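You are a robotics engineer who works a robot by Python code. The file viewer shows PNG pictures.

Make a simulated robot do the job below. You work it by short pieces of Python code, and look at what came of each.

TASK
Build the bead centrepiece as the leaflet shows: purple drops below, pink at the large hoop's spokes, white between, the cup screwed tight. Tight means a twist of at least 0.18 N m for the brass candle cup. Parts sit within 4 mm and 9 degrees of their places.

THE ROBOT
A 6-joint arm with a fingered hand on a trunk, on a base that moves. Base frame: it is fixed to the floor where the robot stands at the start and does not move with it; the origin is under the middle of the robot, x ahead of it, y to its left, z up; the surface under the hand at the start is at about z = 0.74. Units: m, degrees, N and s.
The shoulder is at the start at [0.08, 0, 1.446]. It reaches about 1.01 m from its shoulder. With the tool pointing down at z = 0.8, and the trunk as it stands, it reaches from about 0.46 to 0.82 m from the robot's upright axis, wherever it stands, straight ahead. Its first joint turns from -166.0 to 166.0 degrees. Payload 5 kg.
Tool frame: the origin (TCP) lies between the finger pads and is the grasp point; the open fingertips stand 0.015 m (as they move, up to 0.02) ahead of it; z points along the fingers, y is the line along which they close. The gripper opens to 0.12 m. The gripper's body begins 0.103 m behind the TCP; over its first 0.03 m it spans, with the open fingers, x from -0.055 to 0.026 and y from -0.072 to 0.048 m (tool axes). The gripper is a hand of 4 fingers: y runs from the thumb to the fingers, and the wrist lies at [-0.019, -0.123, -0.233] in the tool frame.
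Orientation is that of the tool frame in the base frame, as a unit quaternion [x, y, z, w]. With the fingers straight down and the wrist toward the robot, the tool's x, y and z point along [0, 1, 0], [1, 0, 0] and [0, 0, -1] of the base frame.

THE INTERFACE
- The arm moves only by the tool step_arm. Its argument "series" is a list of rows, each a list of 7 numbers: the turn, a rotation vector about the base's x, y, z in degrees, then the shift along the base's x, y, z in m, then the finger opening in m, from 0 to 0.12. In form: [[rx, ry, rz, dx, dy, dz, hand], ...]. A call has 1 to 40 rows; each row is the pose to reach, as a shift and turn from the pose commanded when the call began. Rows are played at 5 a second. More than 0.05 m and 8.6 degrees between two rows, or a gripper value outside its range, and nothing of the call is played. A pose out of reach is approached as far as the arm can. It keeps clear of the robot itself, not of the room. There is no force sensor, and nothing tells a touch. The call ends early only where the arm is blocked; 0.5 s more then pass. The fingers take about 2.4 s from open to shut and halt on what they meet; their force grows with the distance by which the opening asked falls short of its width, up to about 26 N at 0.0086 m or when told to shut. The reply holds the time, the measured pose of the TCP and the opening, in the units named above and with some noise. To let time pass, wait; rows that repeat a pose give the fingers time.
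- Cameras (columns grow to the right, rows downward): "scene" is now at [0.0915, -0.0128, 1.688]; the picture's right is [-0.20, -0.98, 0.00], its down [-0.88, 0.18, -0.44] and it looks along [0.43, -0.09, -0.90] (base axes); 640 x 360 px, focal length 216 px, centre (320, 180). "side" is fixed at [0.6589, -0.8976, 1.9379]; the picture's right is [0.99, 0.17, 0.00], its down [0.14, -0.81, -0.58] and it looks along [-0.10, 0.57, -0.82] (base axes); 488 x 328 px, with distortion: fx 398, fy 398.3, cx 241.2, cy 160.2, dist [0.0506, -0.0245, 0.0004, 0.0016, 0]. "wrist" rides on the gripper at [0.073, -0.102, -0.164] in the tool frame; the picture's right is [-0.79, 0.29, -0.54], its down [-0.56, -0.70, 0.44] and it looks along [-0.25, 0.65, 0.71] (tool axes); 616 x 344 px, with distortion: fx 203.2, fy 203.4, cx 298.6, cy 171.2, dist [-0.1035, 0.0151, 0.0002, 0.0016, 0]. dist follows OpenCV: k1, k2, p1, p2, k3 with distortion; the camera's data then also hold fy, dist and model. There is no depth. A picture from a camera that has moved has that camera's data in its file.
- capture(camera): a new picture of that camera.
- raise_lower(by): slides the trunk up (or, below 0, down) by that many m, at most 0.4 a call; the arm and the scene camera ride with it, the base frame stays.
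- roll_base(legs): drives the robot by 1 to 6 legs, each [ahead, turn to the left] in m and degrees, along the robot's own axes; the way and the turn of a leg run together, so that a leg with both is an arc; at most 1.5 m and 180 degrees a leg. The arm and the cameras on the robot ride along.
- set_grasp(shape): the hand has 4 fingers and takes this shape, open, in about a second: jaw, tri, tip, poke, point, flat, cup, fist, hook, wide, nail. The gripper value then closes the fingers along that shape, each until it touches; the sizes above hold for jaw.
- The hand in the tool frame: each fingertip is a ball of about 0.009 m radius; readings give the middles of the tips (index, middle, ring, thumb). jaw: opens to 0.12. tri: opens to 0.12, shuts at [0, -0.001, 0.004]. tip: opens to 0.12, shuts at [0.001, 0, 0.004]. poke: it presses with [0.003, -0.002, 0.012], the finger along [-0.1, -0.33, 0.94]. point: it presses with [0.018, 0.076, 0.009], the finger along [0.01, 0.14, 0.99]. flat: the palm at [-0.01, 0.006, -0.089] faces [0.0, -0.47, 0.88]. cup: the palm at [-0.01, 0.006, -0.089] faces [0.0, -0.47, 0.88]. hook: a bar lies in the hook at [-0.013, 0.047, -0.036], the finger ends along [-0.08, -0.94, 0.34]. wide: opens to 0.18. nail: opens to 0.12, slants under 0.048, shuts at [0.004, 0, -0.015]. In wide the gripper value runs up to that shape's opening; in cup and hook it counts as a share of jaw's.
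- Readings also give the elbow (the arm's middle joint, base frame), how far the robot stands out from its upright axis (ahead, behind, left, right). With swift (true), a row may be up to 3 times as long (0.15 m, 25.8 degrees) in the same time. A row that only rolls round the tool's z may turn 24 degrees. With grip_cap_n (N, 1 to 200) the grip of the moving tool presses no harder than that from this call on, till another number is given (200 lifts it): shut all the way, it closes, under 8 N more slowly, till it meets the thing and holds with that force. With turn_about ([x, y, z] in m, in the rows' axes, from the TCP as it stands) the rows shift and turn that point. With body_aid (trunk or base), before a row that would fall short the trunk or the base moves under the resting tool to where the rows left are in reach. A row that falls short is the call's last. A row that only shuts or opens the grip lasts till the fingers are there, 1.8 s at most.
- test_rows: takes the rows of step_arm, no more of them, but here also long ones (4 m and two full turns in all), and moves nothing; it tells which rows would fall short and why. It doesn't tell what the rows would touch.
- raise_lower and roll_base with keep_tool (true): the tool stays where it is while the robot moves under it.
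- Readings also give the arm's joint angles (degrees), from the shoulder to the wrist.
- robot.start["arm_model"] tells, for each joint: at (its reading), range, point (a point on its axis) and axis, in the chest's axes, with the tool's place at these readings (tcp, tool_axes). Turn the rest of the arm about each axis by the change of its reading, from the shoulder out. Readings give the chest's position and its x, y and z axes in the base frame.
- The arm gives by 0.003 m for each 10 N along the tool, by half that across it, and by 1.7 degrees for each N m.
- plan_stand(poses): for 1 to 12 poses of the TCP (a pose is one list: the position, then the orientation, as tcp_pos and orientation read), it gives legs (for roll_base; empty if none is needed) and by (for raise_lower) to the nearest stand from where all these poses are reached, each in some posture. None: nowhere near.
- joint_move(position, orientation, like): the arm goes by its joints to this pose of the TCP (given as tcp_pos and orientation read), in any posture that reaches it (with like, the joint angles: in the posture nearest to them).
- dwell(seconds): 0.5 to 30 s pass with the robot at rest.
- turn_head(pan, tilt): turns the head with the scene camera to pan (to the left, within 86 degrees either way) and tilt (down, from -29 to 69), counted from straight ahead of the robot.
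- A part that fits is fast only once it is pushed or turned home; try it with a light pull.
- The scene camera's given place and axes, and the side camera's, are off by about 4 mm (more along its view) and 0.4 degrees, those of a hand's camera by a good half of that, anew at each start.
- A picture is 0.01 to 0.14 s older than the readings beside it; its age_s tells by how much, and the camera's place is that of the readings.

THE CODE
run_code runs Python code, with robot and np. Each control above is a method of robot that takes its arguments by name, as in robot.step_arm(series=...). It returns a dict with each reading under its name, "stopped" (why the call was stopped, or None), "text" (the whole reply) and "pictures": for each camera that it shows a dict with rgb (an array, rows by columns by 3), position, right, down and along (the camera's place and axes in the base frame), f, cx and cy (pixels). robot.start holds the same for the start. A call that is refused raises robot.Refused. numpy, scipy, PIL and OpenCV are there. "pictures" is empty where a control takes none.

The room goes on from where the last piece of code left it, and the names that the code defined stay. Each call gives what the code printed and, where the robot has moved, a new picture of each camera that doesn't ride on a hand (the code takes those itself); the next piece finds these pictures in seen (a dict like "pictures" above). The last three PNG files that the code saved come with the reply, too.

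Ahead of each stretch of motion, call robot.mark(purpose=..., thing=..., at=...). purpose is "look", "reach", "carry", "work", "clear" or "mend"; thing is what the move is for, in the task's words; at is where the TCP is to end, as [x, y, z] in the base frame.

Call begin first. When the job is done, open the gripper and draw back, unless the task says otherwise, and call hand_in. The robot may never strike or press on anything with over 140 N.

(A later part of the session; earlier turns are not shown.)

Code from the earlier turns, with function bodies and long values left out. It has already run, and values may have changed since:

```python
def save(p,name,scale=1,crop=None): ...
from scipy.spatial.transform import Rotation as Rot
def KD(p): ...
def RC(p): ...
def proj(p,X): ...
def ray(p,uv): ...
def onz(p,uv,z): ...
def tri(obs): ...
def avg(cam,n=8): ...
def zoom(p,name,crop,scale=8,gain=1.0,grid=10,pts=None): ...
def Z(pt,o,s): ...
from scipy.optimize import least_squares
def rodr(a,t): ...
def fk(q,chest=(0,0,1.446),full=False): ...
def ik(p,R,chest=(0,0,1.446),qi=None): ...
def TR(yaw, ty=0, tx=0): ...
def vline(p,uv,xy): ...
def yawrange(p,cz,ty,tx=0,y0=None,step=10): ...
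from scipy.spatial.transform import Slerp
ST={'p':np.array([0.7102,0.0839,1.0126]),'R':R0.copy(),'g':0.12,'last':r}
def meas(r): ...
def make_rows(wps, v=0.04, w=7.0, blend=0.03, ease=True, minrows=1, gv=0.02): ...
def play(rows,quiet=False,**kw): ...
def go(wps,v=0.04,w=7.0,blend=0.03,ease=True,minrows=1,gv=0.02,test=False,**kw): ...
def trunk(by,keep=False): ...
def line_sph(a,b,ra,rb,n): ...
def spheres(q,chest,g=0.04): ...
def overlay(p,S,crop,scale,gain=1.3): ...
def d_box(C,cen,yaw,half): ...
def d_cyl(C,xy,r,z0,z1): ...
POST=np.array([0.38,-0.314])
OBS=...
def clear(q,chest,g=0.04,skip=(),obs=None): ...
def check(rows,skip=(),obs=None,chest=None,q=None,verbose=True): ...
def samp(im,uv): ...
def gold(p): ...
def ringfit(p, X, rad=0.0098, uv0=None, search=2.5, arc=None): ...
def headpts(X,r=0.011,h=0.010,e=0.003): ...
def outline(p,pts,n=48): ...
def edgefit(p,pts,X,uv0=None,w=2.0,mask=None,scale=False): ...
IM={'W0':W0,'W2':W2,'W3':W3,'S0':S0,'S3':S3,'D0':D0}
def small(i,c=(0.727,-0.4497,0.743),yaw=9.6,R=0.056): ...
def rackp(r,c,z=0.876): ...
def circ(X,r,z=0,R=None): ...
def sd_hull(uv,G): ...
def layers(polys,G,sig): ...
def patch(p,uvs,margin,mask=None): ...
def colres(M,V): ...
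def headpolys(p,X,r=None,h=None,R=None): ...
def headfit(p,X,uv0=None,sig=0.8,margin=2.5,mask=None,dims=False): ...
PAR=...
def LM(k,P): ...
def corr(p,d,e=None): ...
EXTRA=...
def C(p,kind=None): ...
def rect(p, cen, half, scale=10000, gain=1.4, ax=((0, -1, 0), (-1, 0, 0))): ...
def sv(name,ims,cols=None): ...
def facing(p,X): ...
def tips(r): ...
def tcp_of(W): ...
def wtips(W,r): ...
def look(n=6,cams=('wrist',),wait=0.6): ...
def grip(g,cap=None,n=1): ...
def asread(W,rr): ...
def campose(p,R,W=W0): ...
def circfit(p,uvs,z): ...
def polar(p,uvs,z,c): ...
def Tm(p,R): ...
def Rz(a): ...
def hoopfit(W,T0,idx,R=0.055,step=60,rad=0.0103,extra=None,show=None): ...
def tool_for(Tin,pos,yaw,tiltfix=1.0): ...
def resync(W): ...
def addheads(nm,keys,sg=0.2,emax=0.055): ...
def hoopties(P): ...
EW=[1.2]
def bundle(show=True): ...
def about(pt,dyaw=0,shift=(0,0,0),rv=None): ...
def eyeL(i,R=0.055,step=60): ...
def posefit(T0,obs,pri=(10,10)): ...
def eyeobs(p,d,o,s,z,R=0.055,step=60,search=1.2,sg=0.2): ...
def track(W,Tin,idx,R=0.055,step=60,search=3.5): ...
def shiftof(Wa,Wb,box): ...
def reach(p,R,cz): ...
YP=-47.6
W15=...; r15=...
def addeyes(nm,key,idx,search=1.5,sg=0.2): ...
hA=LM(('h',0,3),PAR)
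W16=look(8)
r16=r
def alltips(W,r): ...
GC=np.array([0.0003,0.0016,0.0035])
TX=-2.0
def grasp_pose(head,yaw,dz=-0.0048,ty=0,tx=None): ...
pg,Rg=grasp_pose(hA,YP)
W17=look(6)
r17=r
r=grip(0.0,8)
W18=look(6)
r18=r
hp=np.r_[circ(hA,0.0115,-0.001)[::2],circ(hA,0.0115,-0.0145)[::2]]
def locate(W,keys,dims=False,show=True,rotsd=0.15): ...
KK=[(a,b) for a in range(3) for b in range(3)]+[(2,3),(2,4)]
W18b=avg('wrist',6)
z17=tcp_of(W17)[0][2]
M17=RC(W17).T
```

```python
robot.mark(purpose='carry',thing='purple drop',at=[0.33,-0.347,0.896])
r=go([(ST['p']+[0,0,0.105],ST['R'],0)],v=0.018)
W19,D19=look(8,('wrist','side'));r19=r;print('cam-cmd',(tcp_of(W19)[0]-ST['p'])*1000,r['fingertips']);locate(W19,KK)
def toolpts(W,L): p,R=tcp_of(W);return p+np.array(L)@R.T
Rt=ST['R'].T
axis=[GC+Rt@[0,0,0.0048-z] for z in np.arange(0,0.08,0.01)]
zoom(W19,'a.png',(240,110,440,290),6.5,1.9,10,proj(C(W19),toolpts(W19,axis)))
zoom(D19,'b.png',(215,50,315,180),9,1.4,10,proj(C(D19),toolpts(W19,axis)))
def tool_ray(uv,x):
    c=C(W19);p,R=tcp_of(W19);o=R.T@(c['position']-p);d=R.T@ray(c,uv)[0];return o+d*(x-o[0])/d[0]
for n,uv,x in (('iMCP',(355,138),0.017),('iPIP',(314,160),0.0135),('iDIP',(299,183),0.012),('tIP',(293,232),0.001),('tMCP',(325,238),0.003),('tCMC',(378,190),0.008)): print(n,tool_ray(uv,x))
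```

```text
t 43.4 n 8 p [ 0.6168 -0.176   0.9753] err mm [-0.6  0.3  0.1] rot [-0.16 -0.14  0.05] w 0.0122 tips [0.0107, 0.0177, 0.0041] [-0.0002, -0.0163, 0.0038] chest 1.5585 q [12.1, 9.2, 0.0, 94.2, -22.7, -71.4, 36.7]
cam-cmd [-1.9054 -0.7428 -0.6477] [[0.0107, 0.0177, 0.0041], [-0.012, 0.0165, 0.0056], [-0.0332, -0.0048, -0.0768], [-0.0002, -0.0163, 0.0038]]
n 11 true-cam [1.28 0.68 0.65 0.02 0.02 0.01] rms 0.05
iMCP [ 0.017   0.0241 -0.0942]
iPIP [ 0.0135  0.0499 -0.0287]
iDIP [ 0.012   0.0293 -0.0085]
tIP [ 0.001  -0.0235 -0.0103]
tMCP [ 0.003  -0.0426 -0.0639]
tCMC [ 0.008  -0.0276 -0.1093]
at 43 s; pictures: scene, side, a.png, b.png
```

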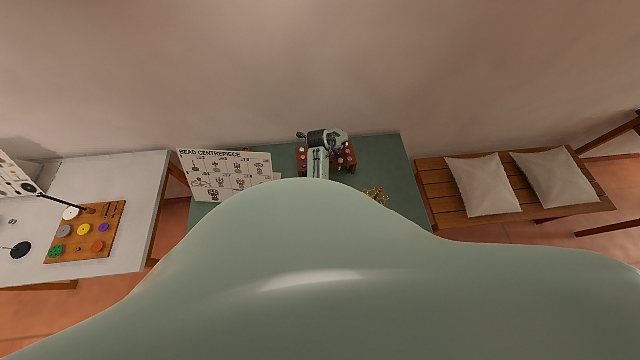

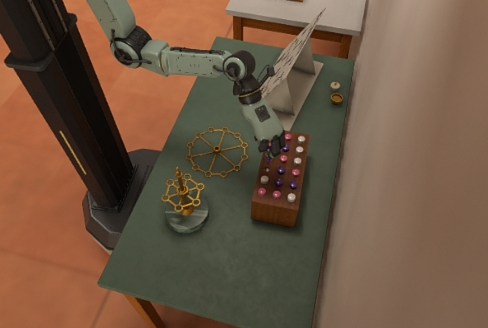

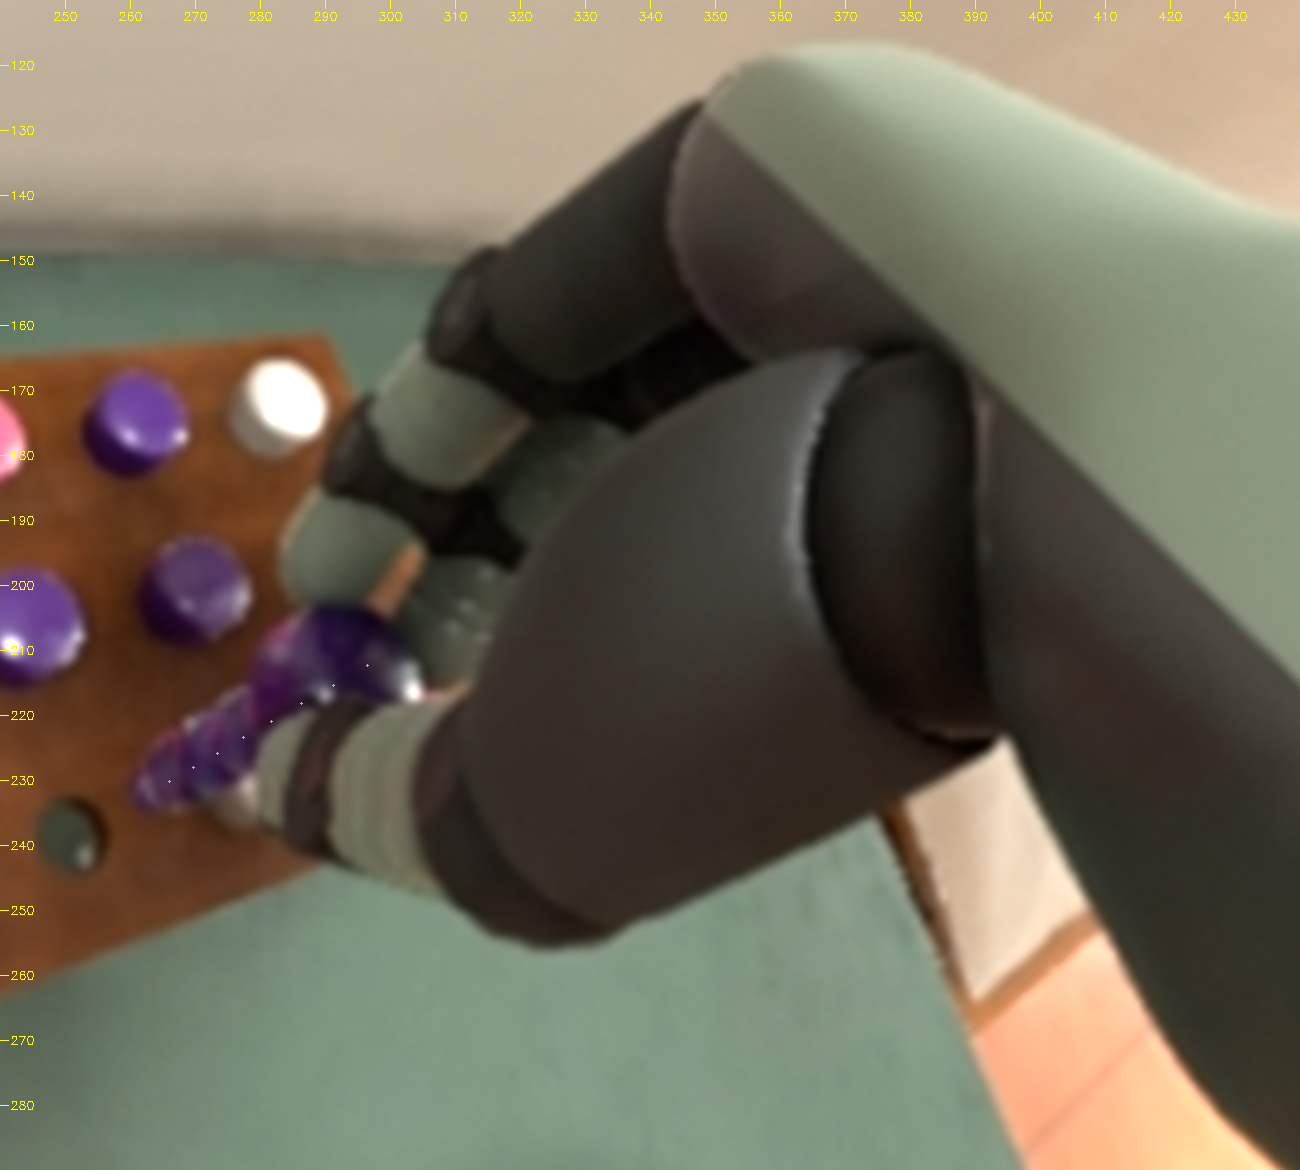

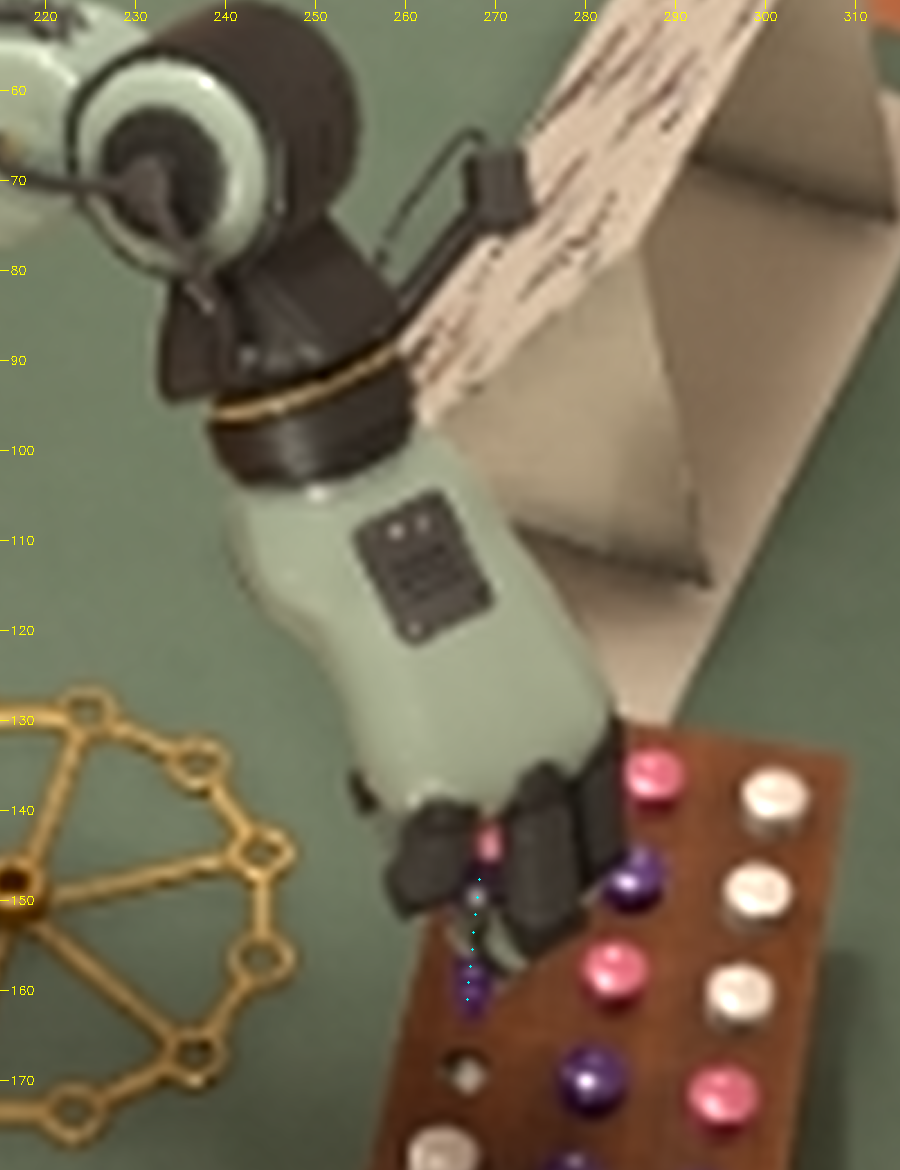

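```python
ST['p']=ST['p']+np.array([-0.00045,-0.00005,-0.00025])
POST[:]=PAR['post']
OBS['post']=lambda C_:np.minimum.reduce([d_cyl(C_,POST,0.004,0.74,1.015),d_cyl(C_,POST,0.007,0.74,1.002),d_cyl(C_,POST,0.0102,0.976,0.984)])
OBS['rack']=lambda C_:d_box(C_,np.array([0.6653,-0.1553,0.807]),-2.6,np.array([0.071,0.148,0.067]))
def chain(pts,rs,name,n=4):
    out=[]
    for a,b,ra,rb in zip(pts[:-1],pts[1:],rs[:-1],rs[1:]): out+=[(c,r_,name) for c,r_ in line_sph(a,b,ra,rb,n)]
    return out
def handsph(g):
    y=max(g,0.02)/2+0.008;d=y-0.018
    H=[(c,r_,'cuff') for c,r_ in line_sph((-0.019,-0.123,-0.233),(-0.019,-0.062,-0.152),0.042,0.036,5)]
    for x in (-0.036,-0.015,0.007): H+=[(c,r_,'palm') for c,r_ in line_sph((x*0.8-0.002,-0.05,-0.14),(x,0.026,-0.098),0.026,0.021,6)]
    H+=[(c,r_,'cam') for c,r_ in line_sph((0.073,-0.102,-0.164),(0.078,-0.115,-0.178),0.016,0.018,2)]
    H+=[(c,r_,'camarm') for c,r_ in line_sph((0.078,-0.115,-0.178),(0.0,-0.09,-0.19),0.012,0.012,5)]
    H+=chain([(0.008,-0.028,-0.109),(0.005,-0.037-d*0.2,-0.08),(0.003,-0.043-d*0.3,-0.055),(0.001,-0.026-d*0.75,-0.015)],[0.019,0.019,0.014,0.011],'thumb')
    H+=chain([(0.001,-0.026-d*0.75,-0.015),(0,-y,0.004)],[0.0105,0.009],'thumbtip')
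    for x0,x1,nm in ((0.017,0.011,'index'),(-0.015,-0.011,'middle')):
        H+=chain([(x0,0.030,-0.085),((x0+x1)/2,0.047+d*0.3,-0.033),(x1,0.029+d*0.75,-0.009)],[0.013,0.0115,0.01],nm,5)
        H+=chain([(x1,0.029+d*0.75,-0.009),(x1,y,0.005)],[0.01,0.009],'indextip',3)
    H+=chain([(-0.047,0.028,-0.088),(-0.041,0.028,-0.04),(-0.036,0.002,-0.045),(-0.033,-0.006,-0.07)],[0.013,0.012,0.011,0.01],'curl')
    return H
def spheres(q,chest,g=0.04):
    p,R,pts=fk(q,np.array(chest),True);sh,el,fa,wr=pts[1],pts[3],pts[4],pts[5]
    S=[(c,r_,'upper') for c,r_ in line_sph(sh,el,0.06,0.058,10)]+[(c,r_,'elbow') for c,r_ in line_sph(el,fa,0.064,0.052,4)]+[(c,r_,'fore') for c,r_ in line_sph(fa,wr,0.05,0.04,12)]+[(wr,0.056,'wrist')]
    return S+[(p+R@np.array(c),r_,n) for c,r_,n in handsph(g)]
Hs=[(toolpts(W19,[c])[0],r_,n) for c,r_,n in handsph(0.02)]
sv('a.png',[overlay(C(D19),Hs,(215,50,315,180),7),overlay(C(W19),[h for h in Hs if h[2] not in('cam','camarm','cuff')],(240,90,440,290),4.5,1.8)])
hT,e_=tri([(C(W19),(262.3,232.4)),(C(D19),(267.6,162.6))]);print(hT,e_,Rt@(hT-ST['p']))
HOOPTOP=PAR['se2'][2]+0.0005
def place_pose(eye,psi,tilt=0,tdir=0,up=0.0):
    # tool pose with the drop's head 'up' above its seat, the drop leaning by tilt toward heading tdir
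    Rl=Rot.from_rotvec(tilt*np.array([-np.sin(np.radians(tdir)),np.cos(np.radians(tdir)),0]),degrees=True).as_matrix()
    R=Rl@TR(psi,0,TX);ax=Rl[:,2]
    return np.array(eye)+ax*(0.0107+0.011*np.tan(np.radians(tilt))+up)-R@GC,R,ax
for i in range(6):
    eye=np.r_[LM(('se2',i),PAR)[:2],HOOPTOP];th=30.5+60*i;out=[]
    for tilt in (0,8,15):
        row=[]
        for psi in range(-170,71,15):
            p,R,ax=place_pose(eye,psi,tilt,th,0.002)
            q,e=reach(p,R,1.557)
            if e>0.5: continue
            q2,e2=ik(p+ax*0.08,R,(0,0,1.557),q)
            if e2>0.5 or max(abs(q[5]),abs(q2[5]))>113: continue
            cl=min(clear(qq,(0,0,1.557),0.034,obs={'post':OBS['post']})['post'][0] for qq in (q,q2))
            if cl>=6: row.append((psi,cl))
        print(i,th,'tilt',tilt,row)
```

```text
[ 0.6181 -0.1772  0.8961] [array([-0.5 , -1.07]), array([-0.47, -0.02])] [ 0.0002 -0.0013  0.0788]
0 30.5 tilt 0 []
0 30.5 tilt 8 [(-110, 6), (-65, 6), (-50, 11), (-35, 10), (-20, 7), (10, 6)]
0 30.5 tilt 15 [(-110, 13), (-95, 6), (-80, 8), (-65, 15), (-50, 20), (-35, 24), (-20, 24), (-5, 21), (10, 15), (25, 7), (40, 6), (55, 12)]
1 90.5 tilt 0 []
1 90.5 tilt 8 [(-5, 6), (10, 11), (25, 10), (40, 7)]
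1 90.5 tilt 15 [(-125, 11), (-95, 7), (-65, 6), (-50, 12), (-35, 6), (-20, 8), (-5, 15), (10, 20), (25, 24), (40, 24), (55, 21)]
2 150.5 tilt 0 [(-125, 21), (-110, 17), (-95, 10)]
2 150.5 tilt 8 [(-140, 33), (-125, 38), (-110, 31), (-95, 23), (-80, 16)]
2 150.5 tilt 15 [(-155, 33), (-140, 40), (-125, 40), (-110, 34), (-95, 27), (-80, 22), (-65, 11), (-35, 7), (-5, 6), (10, 12), (40, 7)]
3 210.5 tilt 0 [(-95, 11), (-80, 18), (-65, 20), (-50, 17), (-35, 10)]
3 210.5 tilt 8 [(-110, 11), (-95, 22), (-80, 33), (-65, 38), (-50, 30), (-35, 23), (-20, 15)]
3 210.5 tilt 15 [(-125, 11), (-110, 21), (-95, 32), (-80, 40), (-65, 40), (-50, 33), (-35, 27), (-20, 21), (-5, 10), (25, 6)]
4 270.5 tilt 0 [(-35, 10), (-20, 18), (-5, 20), (10, 17), (25, 10)]
4 270.5 tilt 8 [(-140, 6), (-110, 6), (-50, 11), (-35, 22), (-20, 32), (-5, 38), (10, 30), (25, 23), (40, 15)]
4 270.5 tilt 15 [(-140, 23), (-125, 21), (-110, 14), (-95, 6), (-65, 11), (-50, 21), (-35, 32), (-20, 39), (-5, 40), (10, 33), (25, 27), (40, 22)]
5 330.5 tilt 0 [(25, 10), (40, 18), (55, 21)]
5 330.5 tilt 8 [(-110, 10), (-95, 10), (-80, 7), (-50, 6), (10, 11), (25, 22), (40, 33), (55, 38)]
5 330.5 tilt 15 [(-125, 15), (-110, 19), (-95, 23), (-80, 24), (-65, 21), (-50, 15), (-35, 7), (-20, 6), (-5, 11), (10, 21), (25, 32), (40, 40), (55, 41)]
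at 43 s; pictures: a.png
```

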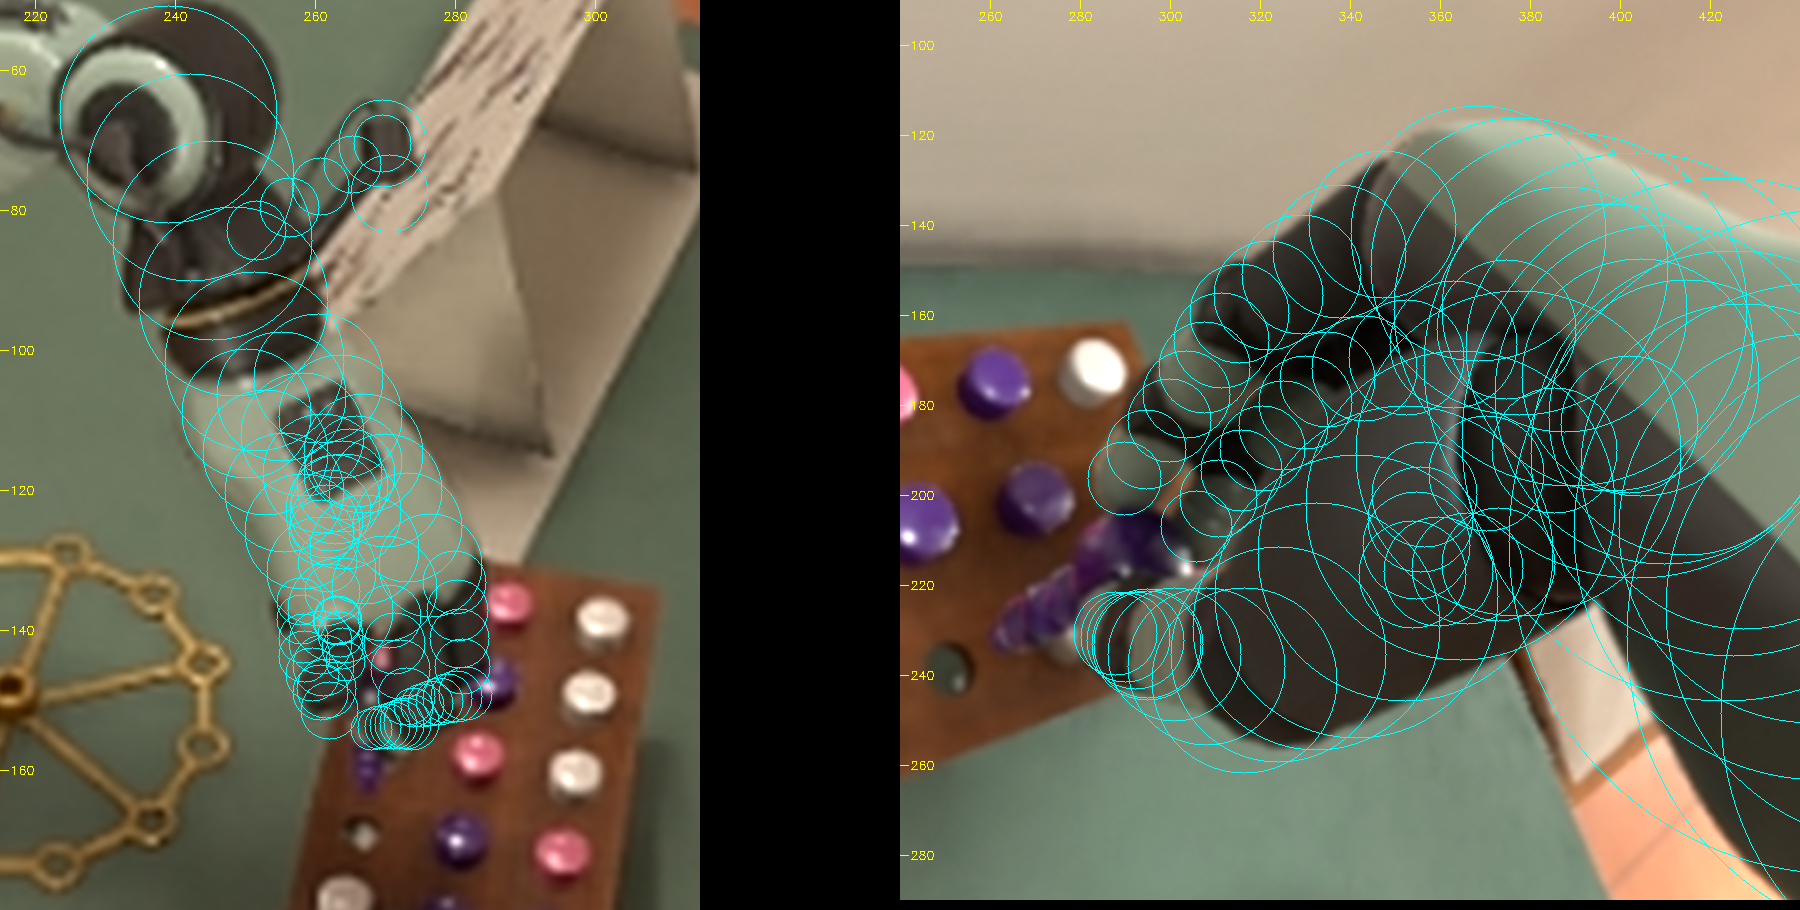

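```python
HELD={'L':0.0}
_sph0=spheres
def spheres(q,chest,g=0.04):
    S=_sph0(q,chest,g)
    if HELD['L']>0:
        p,R=fk(q,np.array(chest));ax=TR(0,0,TX).T@[0,0,-1]
        S+=[(p+R@(GC+ax*z),0.0065,'drop') for z in np.arange(0.012,HELD['L']-0.004,0.01)]
    return S
def cmdcam(W):
    return C(campose(ST['p'],ST['R'],W))
def EYE(key,i): X=LM((key,i),PAR);return X+[0,0,0.0005]
HELD['L']=0.0755
eye=EYE('se2',3)
ph,Rh,ax=place_pose(eye,-55,3,210.5,0.074)
rows=make_rows([((0.47,-0.225,1.05),TR(-50,0,TX),0),((0.345,-0.285,1.05),Rh,0),(ph+ax*0.06,Rh,0),(ph,Rh,0)],v=0.04,blend=0.03)
e,b=check(rows)
if e<1 and b['post'][0]>12:
    robot.mark(purpose='carry',thing='purple drop',at=np.round(ph-ax*0.072,4).tolist())
    r=play(rows)
    W20,D20=look(8,('wrist','side'));r20=r;print('cam-cmd',(tcp_of(W20)[0]-ST['p'])*1000,r['fingertips'])
    dax=TR(0,0,TX).T@[0,0,-1]
    pts=np.vstack([circ(LM(('se2',i),PAR),0.0103)[::2] for i in range(6)]+[[ST['p']+ST['R']@(GC+dax*z) for z in (0.055,0.065,0.0755)]])
    zoom(W20,'a.png',(170,150,330,290),8,1.7,10,proj(cmdcam(W20),pts))
    zoom(D20,'b.png',(135,140,215,225),12,1.4,10,proj(C(D20),pts))
```

```text
rows 14 ik 0.0 {'post': (21, 'drop', 9), 'rack': (33, 'drop', 0), 'wall': (186, 'index', 0), 'leaflet': (178, 'cam', 0), 'table': (159, 'drop', 13)} qmin [ 13. -14.  96. -22. -82.  -6.] qmax [ 61.   8. 131.   7. -65.  36.]
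t 46.7 n 14 p [ 0.3244 -0.3485  0.9687] err mm [-0.2 -0.8 -1.9] rot [0.31 0.07 0.01] w 0.0127 tips [0.0111, 0.0169, 0.0039] [-0.0002, -0.0162, 0.0044] chest 1.5585 q [61.1, -11.6, 0.0, 115.8, 6.7, -65.7, -5.7]
cam-cmd [-1.2463 -0.8938 -0.1002] [[0.0111, 0.0169, 0.0039], [-0.0128, 0.0157, 0.0038], [-0.0332, -0.0048, -0.0768], [-0.0002, -0.0162, 0.0044]]
at 47 s; pictures: scene, side, a.png, b.png
```

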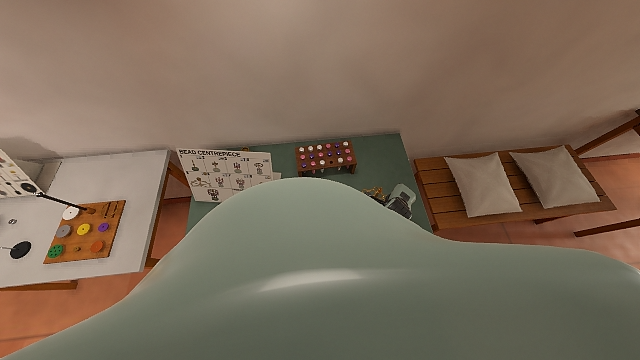

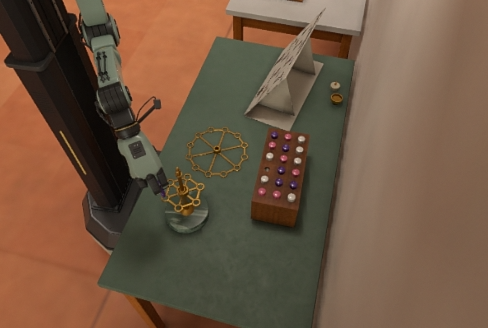

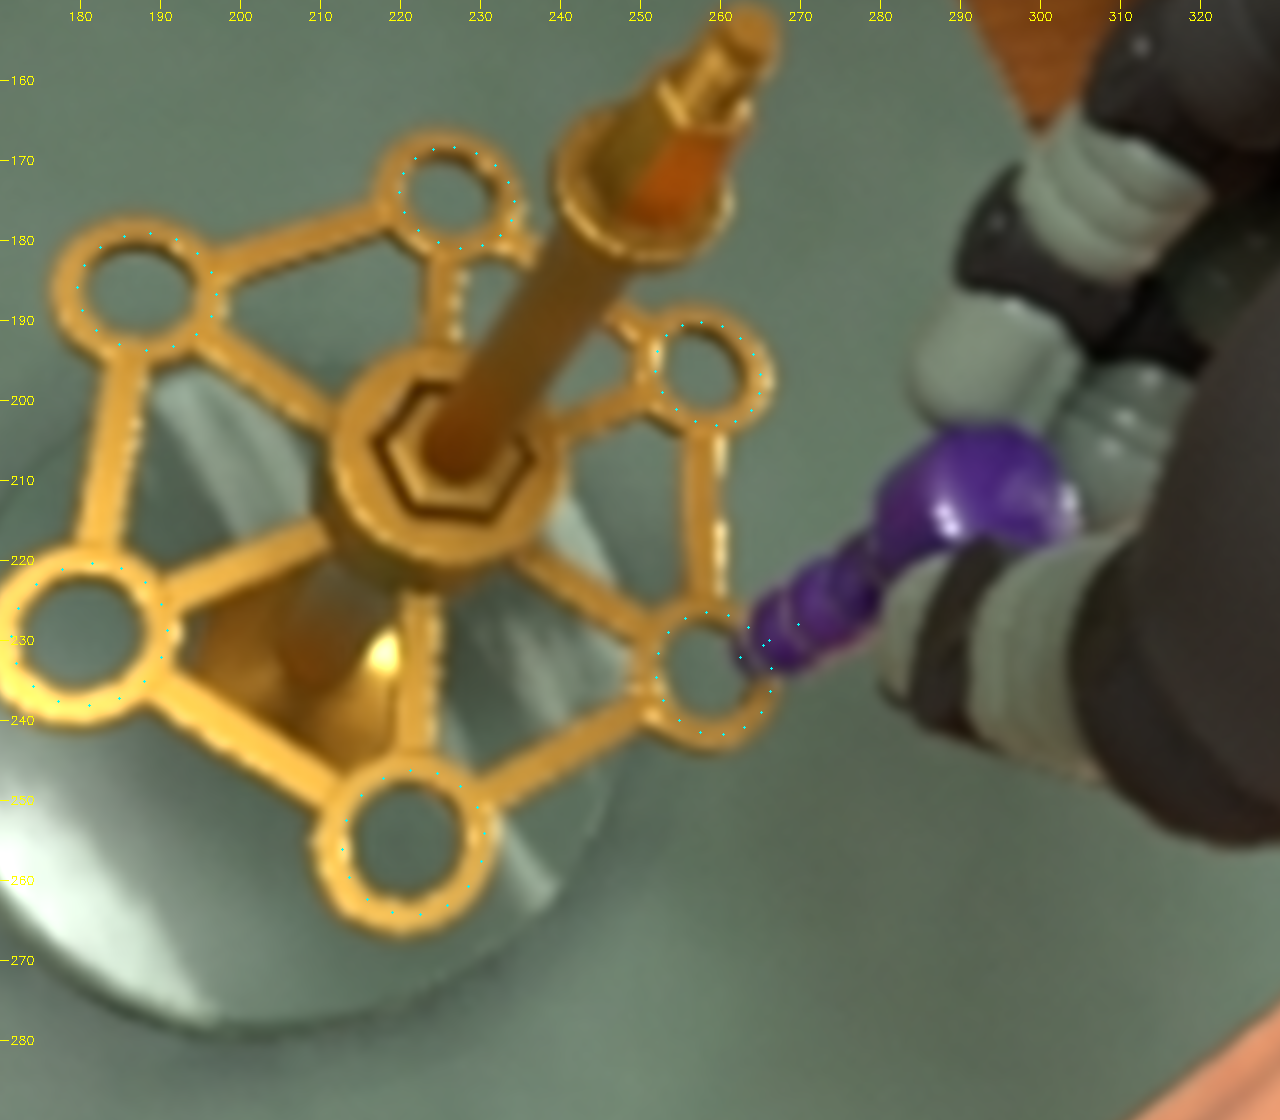

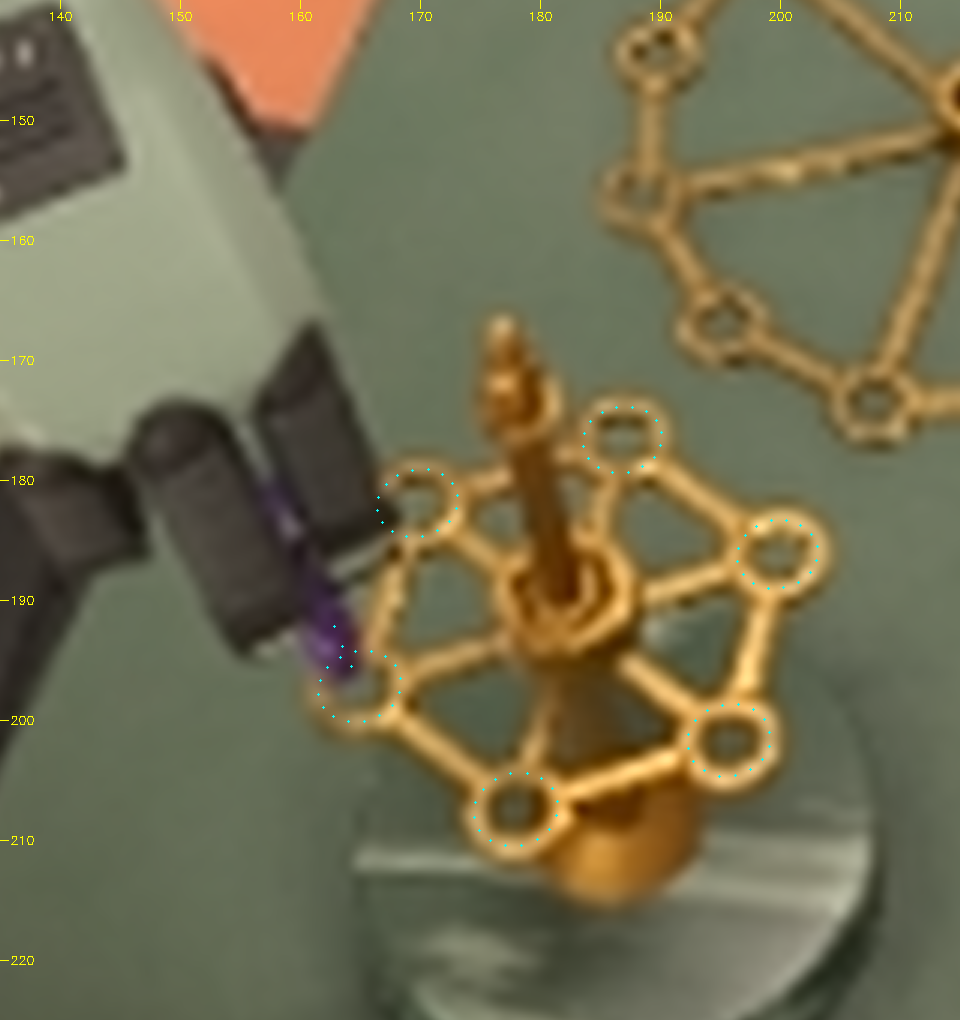

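```python
def colmap(p,col):
    f=p['f32']+8;R_,G_,B_=f[...,0],f[...,1],f[...,2]
    if col=='purple': return np.clip((np.log(B_/G_)-0.05)/0.35,0,1)
    if col=='pink': return np.clip((np.minimum(np.log(R_/G_)/0.3,(np.log(B_/G_)+0.2)/0.2)),0,1)
    if col=='white': return np.clip((np.log(R_/G_)+0.14)/0.1,0,1)*np.clip((np.log(B_/R_)+0.35)/0.15,0,1)
def shaft_off(c,col,zs,L):
    # sideways offset (m) of the shaft from its nominal line, and the direction in which it is measured
    m=colmap(c,col);out=[];a=ST['R']@dax
    for z in zs:
        X=ST['p']+ST['R']@(GC+dax*z);n=np.cross(a,X-c['position']);n/=np.linalg.norm(n)
        t=np.linspace(-0.012,0.012,49);v=samp(m,proj(c,X+t[:,None]*n))
        out.append((v@t/(v.sum()+1e-9),v.sum()*0.0005))
    X=ST['p']+ST['R']@(GC+dax*L)+n*np.median([o[0] for o in out]);t=np.linspace(-0.012,0.015,55);v=samp(m,proj(c,X+t[:,None]*a))
    return np.array(out),n,-0.012+v.sum()*0.0005
for c in (cmdcam(W20),C(D20)):
    o,n,end=shaft_off(c,'purple',(0.052,0.057,0.062,0.067),0.0755);print((o*1000).round(1).tolist(),n,round(end*1000,1))
sh=np.array([0.0012,0.0003,0])
r=go([(ST['p']+sh-ax*0.006,ST['R'],0),(ST['p']+sh-ax*0.0735,ST['R'],0)],v=0.012,blend=0.002)
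W21,D21=look(6,('wrist','side'));r21=r;print('cam-cmd',(tcp_of(W21)[0]-ST['p'])*1000,r['fingertips'])
zoom(W21,'a.png',(170,120,340,290),7,1.7,10,proj(cmdcam(W21),pts[:-3]))
zoom(D21,'b.png',(135,150,215,235),12,1.4,10,proj(C(D21),pts[:-3]))
```

```text
[[-0.1, 11.6], [0.1, 11.7], [0.2, 11.6], [0.6, 7.7]] [-0.9988 -0.0187 -0.0456] -2.8
[[-1.3, 8.1], [-1.8, 8.9], [-2.0, 9.2], [-2.3, 8.3]] [0.8117 0.5818 0.0521] 0.3
t 48.7 n 9 p [ 0.328  -0.3463  0.8974] err mm [-1.1 -0.8  0.2] rot [0.06 0.11 0.  ] w 0.0127 tips [0.0111, 0.0169, 0.0039] [-0.0002, -0.0162, 0.0044] chest 1.5585 q [60.1, -11.9, 0.0, 103.9, 6.9, -53.3, -6.3]
cam-cmd [-0.4601 -0.8188  1.4598] [[0.0111, 0.0169, 0.0039], [-0.0128, 0.0157, 0.0038], [-0.0332, -0.0048, -0.0768], [-0.0002, -0.0162, 0.0044]]
at 49 s; pictures: scene, side, a.png, b.png
```

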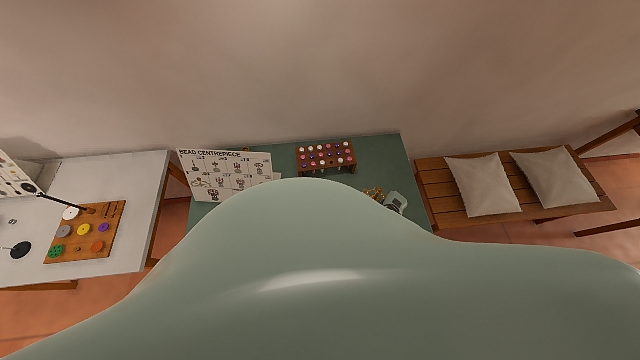

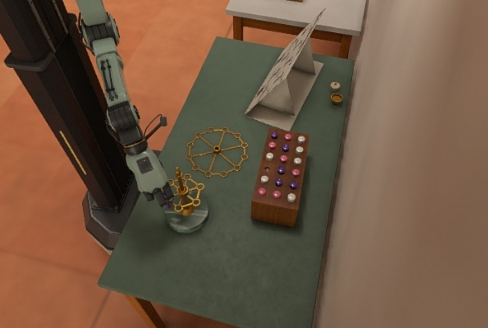

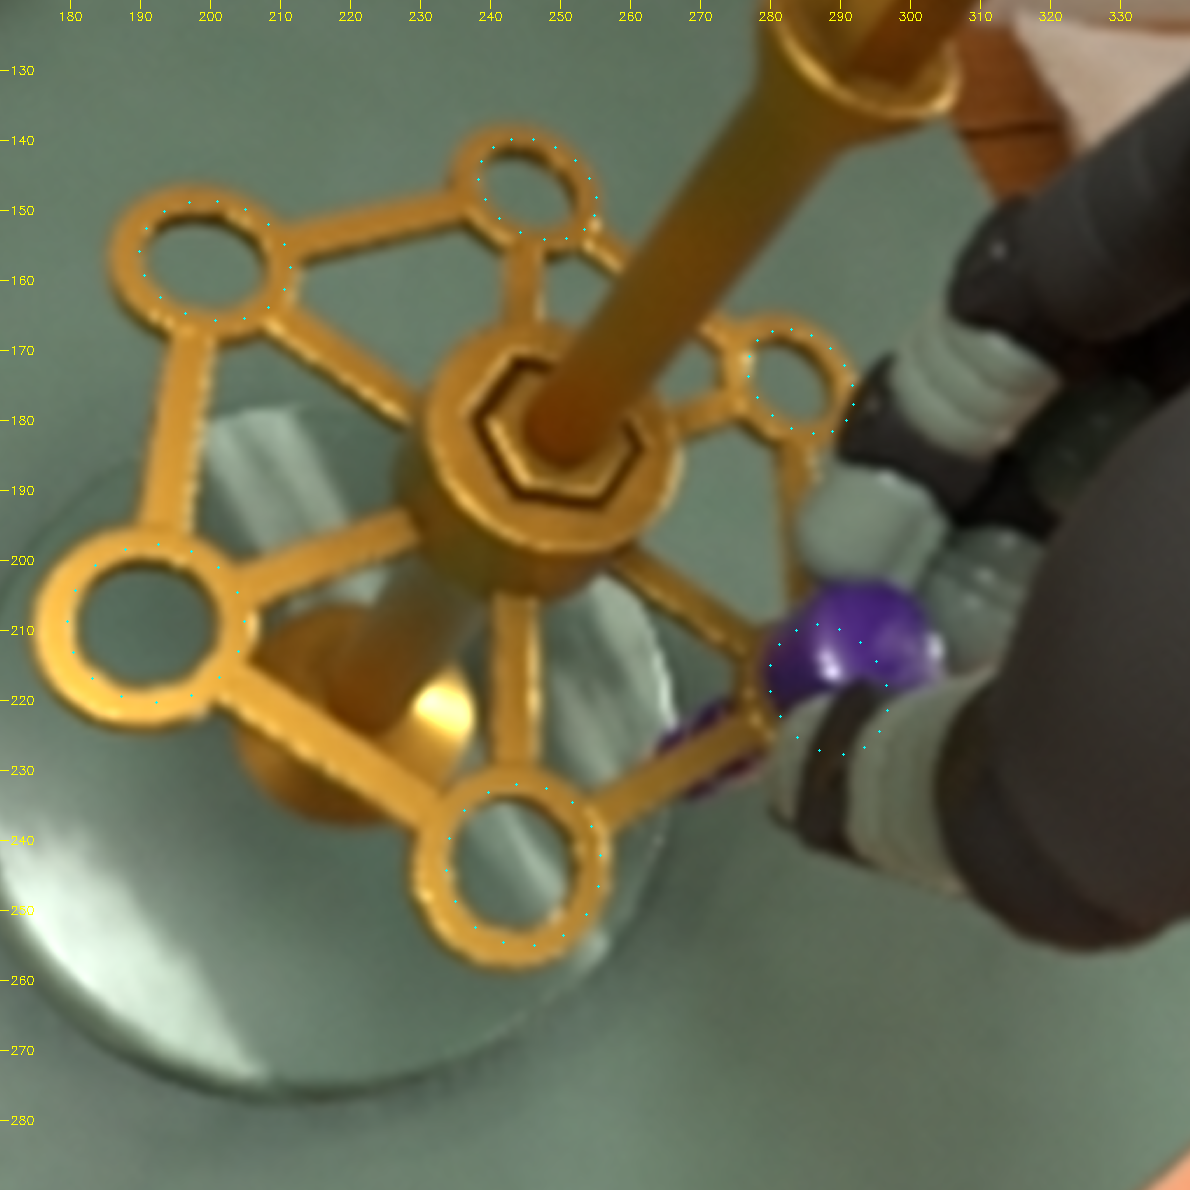

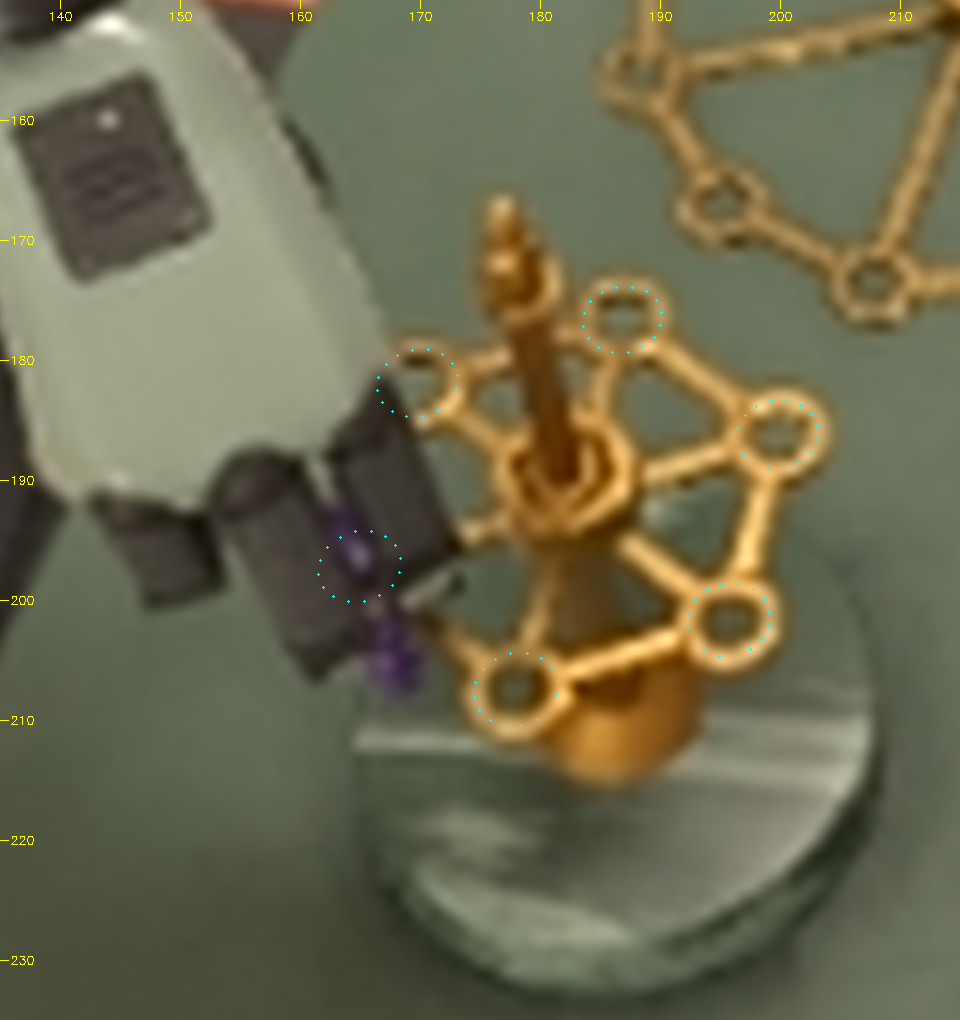

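```python
def make_rows(wps,v=0.04,w=7.0,blend=0.75,ease=True,minrows=1,gv=0.02,start=None):
    # wps: (p,R,g[,speed per row]); blend: half width of the rounded corners, in rows
    P=[ST['p']]+[np.array(a[0],float) for a in wps];Rs=[ST['R']]+[a[1] for a in wps];G=[ST['g'] if start is None else start]+[a[2] for a in wps];V=[a[3] if len(a)>3 else v for a in wps]
    n=len(P)
    seg=[max(np.linalg.norm(P[i+1]-P[i])/V[i],np.degrees(Rot.from_matrix(Rs[i+1]@Rs[i].T).magnitude())/w,abs(G[i+1]-G[i])/gv,1e-3) for i in range(n-1)]
    T=np.r_[0,np.cumsum(seg)];sl=Slerp(T,Rot.from_matrix(np.array(Rs)));P=np.array(P)
    def lin(t): return np.array([np.interp(t,T,P[:,k]) for k in range(3)])
    def pos(t):
        for i in range(1,n-1):
            b=min(blend,seg[i-1]/2,seg[i]/2)
            if b>0 and abs(t-T[i])<b:
                u=(t-T[i]+b)/(2*b);return (1-u)**2*lin(T[i]-b)+2*u*(1-u)*P[i]+u*u*lin(T[i]+b)
        return lin(t)
    L=T[-1]
    if ease and L>2:
        a=1.5;N=max(int(np.ceil(L+a)),minrows)
        def s(x):
            vm=L/(N-a)
            if x<a: return vm*x*x/(2*a)
            if x>N-a: return L-vm*(N-x)**2/(2*a)
            return vm*(x-a/2)
        ts=[s(k) for k in range(1,N+1)]
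    else:
        N=max(int(np.ceil(L)),minrows);ts=[L*k/N for k in range(1,N+1)]
    rows=[]
    for t in ts:
        t=min(max(t,0),L)
        rv=Rot.from_matrix(sl(t).as_matrix()@ST['R'].T).as_rotvec(degrees=True)
        rows.append([float(x) for x in np.r_[rv,pos(t)-ST['p'],np.interp(t,T,G)]])
    return rows
def go(wps,v=0.04,w=7.0,blend=0.75,ease=True,minrows=1,gv=0.02,**kw): return play(make_rows(wps,v,w,blend,ease,minrows,gv),**kw)
LEFT={(a,b) for a in range(3) for b in range(6)}-{(0,3)}
PLACED=[('se2',3)]
def d_heads(C_):
    d=[d_cyl(C_,EYE(*k)[:2],0.0117,EYE(*k)[2],EYE(*k)[2]+0.015) for k in PLACED]
    return np.min(d,0) if d else np.ones(len(C_))
GO=0.034;ZG=0.8745
def pick_pose(k,yaw=None):
    R=TR(YP if yaw is None else yaw,0,TX);h=LM(('h',)+k,PAR);p=h-R@GC;p[2]=ZG;return p,R
def release(thing,at):
    robot.mark(purpose='clear',thing=thing,at=np.round(at,4).tolist());HELD['L']=0
    return play([[0,0,0,0,0,0,GO]],quiet=True)
def goto_pick(k,thing,via,minpost=8,yaw=None):
    pg,Rg=pick_pose(k,yaw)
    rows=make_rows(via+[(pg+[0,0,0.06],Rg,GO),(pg+[0,0,0.02],Rg,GO,0.022),(pg,Rg,GO,0.011)],blend=1.0)
    e,b=check(rows)
    assert e<1 and b['post'][0]>=minpost and b['leaflet'][0]>20,'path'
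    robot.mark(purpose='reach',thing=thing,at=np.round(pg,4).tolist())
    r=play(rows);W=look(5);c=cmdcam(W)
    keys=[q for q in LEFT if q!=k and proj(c,LM(('h',)+q,PAR))[0][0]<272]
    if len(keys)>=2:
        Wc=campose(ST['p'],ST['R'],W);x,_=locate(Wc,keys)
    h=LM(('h',)+k,PAR)
    return W,zoom(W,None,(255,170,335,255),7,2.0,10,proj(c,np.r_[circ(h,0.0117,-0.001)[::2],circ(h,0.0117,-0.0145)[::2]]))
p_=ST['p'].copy();R_=ST['R'].copy()
release('purple drop',p_+ax*0.13)
W22,im=goto_pick((1,4),'purple drop',[(p_+ax*0.035,R_,GO,0.02),(p_+ax*0.145,R_,GO),((0.46,-0.285,1.045),TR(YP,0,TX),GO)])
D22=avg('side',6)
sv('a.png',[im,zoom(D22,None,(150,160,215,235),8,1.4,10)])
```

```text
rows 20 ik 0.0 {'post': (20, 'thumbtip', 6), 'rack': (-13, 'thumbtip', 19), 'wall': (129, 'index', 16), 'leaflet': (162, 'cam', 19), 'table': (121, 'thumbtip', 19)} qmin [ 16. -12.  64. -25. -79.  -6.] qmax [ 61.  18. 125.   7. -51.  42.]
t 54.5 n 20 p [ 0.6605 -0.2229  0.8753] err mm [-0.3  0.7  0.8] rot [0.12 0.09 0.05] w 0.0356 tips [0.0107, 0.0267, 0.0045] [-0.0002, -0.0268, 0.0023] chest 1.5585 q [16.3, 18.4, 0.0, 64.7, -24.7, -51.2, 41.4]
n 9 true-cam [-0.05  0.53  0.96  0.03 -0.04 -0.  ] rms 0.29
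at 54 s; pictures: scene, side, a.png
```

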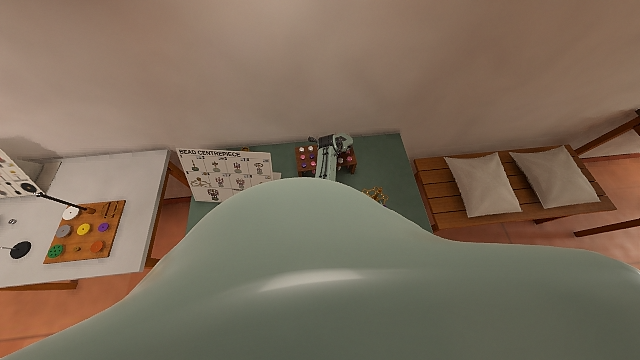

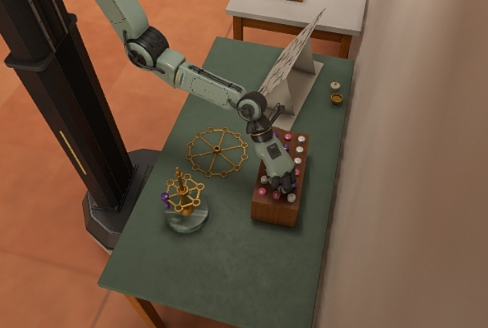

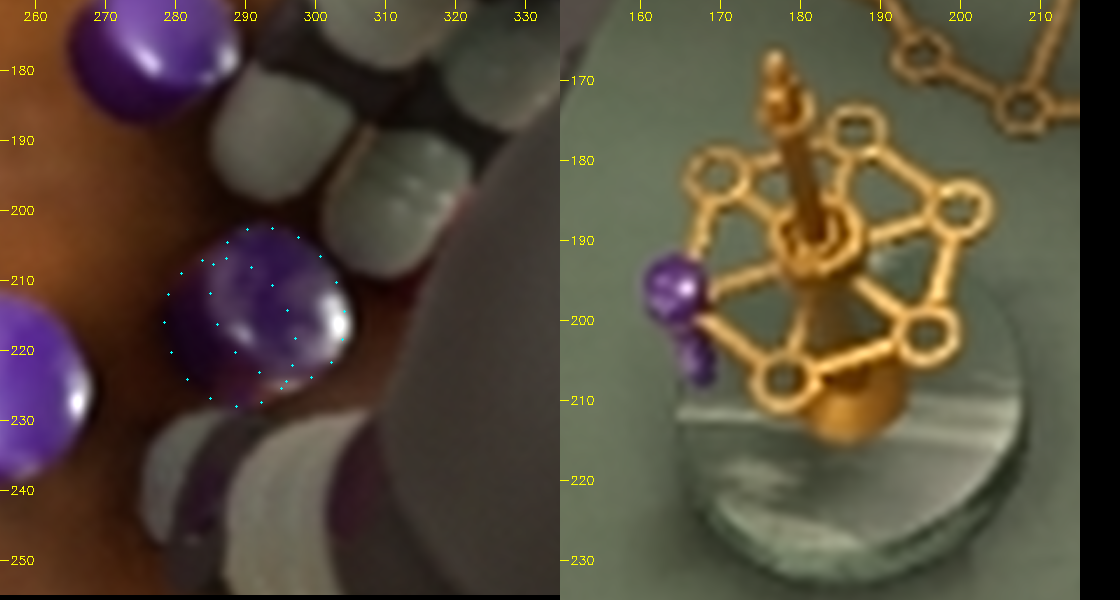

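```python
ZG=0.8751
def place_pose(eye,psi,tilt=0,tdir=0,up=0.0):
    Rl=Rot.from_rotvec(tilt*np.array([-np.sin(np.radians(tdir)),np.cos(np.radians(tdir)),0]),degrees=True).as_matrix()
    R=Rl@TR(psi,0,TX);ax=Rl[:,2]
    return np.array(eye)+ax*(0.0127+0.011*np.tan(np.radians(tilt))+up)-R@GC,R,ax
OBS['heads']=d_heads
CUR={}
def carry(k,col,key,i,psi,tilt,via,L,minpost=10,tdir=None,dry=False):
    th=(PAR[key][3]+i*(60 if key=='se2' else 30)) if tdir is None else tdir
    up=L-0.0127+0.009
    ph,Rh,ax=place_pose(EYE(key,i),psi,tilt,th,up);HELD['L']=L
    wps=[(ST['p']+[0,0,0.02],ST['R'],0,0.015),(ST['p']+[0,0,L+0.022],ST['R'],0,0.025)]
    sl=Slerp([0,1],Rot.from_matrix([ST['R'],Rh]))
    wps+=[(np.array(v[:3]),sl(v[3]).as_matrix(),0) for v in via(ph,ax)]+[(ph,Rh,0,0.03)]
    rows=make_rows(wps,blend=1.0,start=0)
    e,b=check(rows)
    assert e<1 and b['post'][0]>=minpost and b['leaflet'][0]>20 and b['heads'][0]>3,'path'
    if dry: return
    robot.mark(purpose='reach',thing=col+' drop',at=np.round(ST['p'],4).tolist())
    r=play([[0,0,0,0,0,0,0.0]],quiet=True,grip_cap_n=8);print('grip',r['grip_width'])
    robot.mark(purpose='carry',thing=col+' drop',at=np.round(ph-ax*up,4).tolist())
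    r=play(rows);LEFT.discard(k)
    CUR.update(key=key,i=i,ax=ax,up=up,col=col,L=L)
    return hover_view()
def hover_view():
    W,D=look(6,('wrist','side'));key,i,L,col=CUR['key'],CUR['i'],CUR['L'],CUR['col'];CUR.update(W=W,D=D)
    n=6 if key=='se2' else 12
    pts=np.vstack([circ(LM((key,j),PAR),0.0103)[::2] for j in range(n)]+[[ST['p']+ST['R']@(GC+dax*z) for z in (L-0.02,L-0.01,L,L+0.009)]])
    for c in (cmdcam(W),C(D)):
        o,nn,end=shaft_off(c,col,L-np.array([0.024,0.019,0.014,0.009]),L);print((o*1000).round(1).tolist(),nn.round(2),round(end*1000,1))
    u=proj(C(D),EYE(key,i))[0].round()
    sv('a.png',[zoom(W,None,(222,185,312,275),9,1.7,10,proj(cmdcam(W),pts)),zoom(D,None,(u[0]-22,u[1]-28,u[0]+23,u[1]+17),18,1.4,10,proj(C(D),pts))])
carry((1,4),'purple','se2',4,-20,4,lambda ph,ax:[(0.50,-0.33,1.04,0.6),tuple(ph+ax*0.055)+(1,)],0.0755)
```

```text
rows 17 ik 0.0 {'post': (35, 'thumbtip', 12), 'rack': (-67, 'drop', 0), 'wall': (131, 'index', 0), 'leaflet': (163, 'cam', 0), 'table': (67, 'drop', 0), 'heads': (38, 'drop', 16)} qmin [ 16.   4.  65. -25. -86. -44.] qmax [ 66.  18. 109.  29. -52.  41.]
grip 0.0133
t 60.1 n 17 p [ 0.376  -0.3795  0.9692] err mm [-0.   0.  -1.4] rot [ 0.13 -0.08  0.02] w 0.0127 tips [0.0115, 0.0145, 0.0046] [0.0, -0.019, 0.0042] chest 1.5585 q [65.8, 3.9, 0.0, 100.2, 28.9, -79.5, -43.5]
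[[-0.5, 12.8], [-0.8, 12.3], [-0.9, 12.9], [-1.0, 11.5]] [-0.81 -0.59 -0.04] 1.0
[[0.0, 0.0], [0.2, 0.0], [0.3, 0.1], [-0.3, 0.7]] [0.85 0.53 0.04] -9.9
at 60 s; pictures: scene, side, a.png
```

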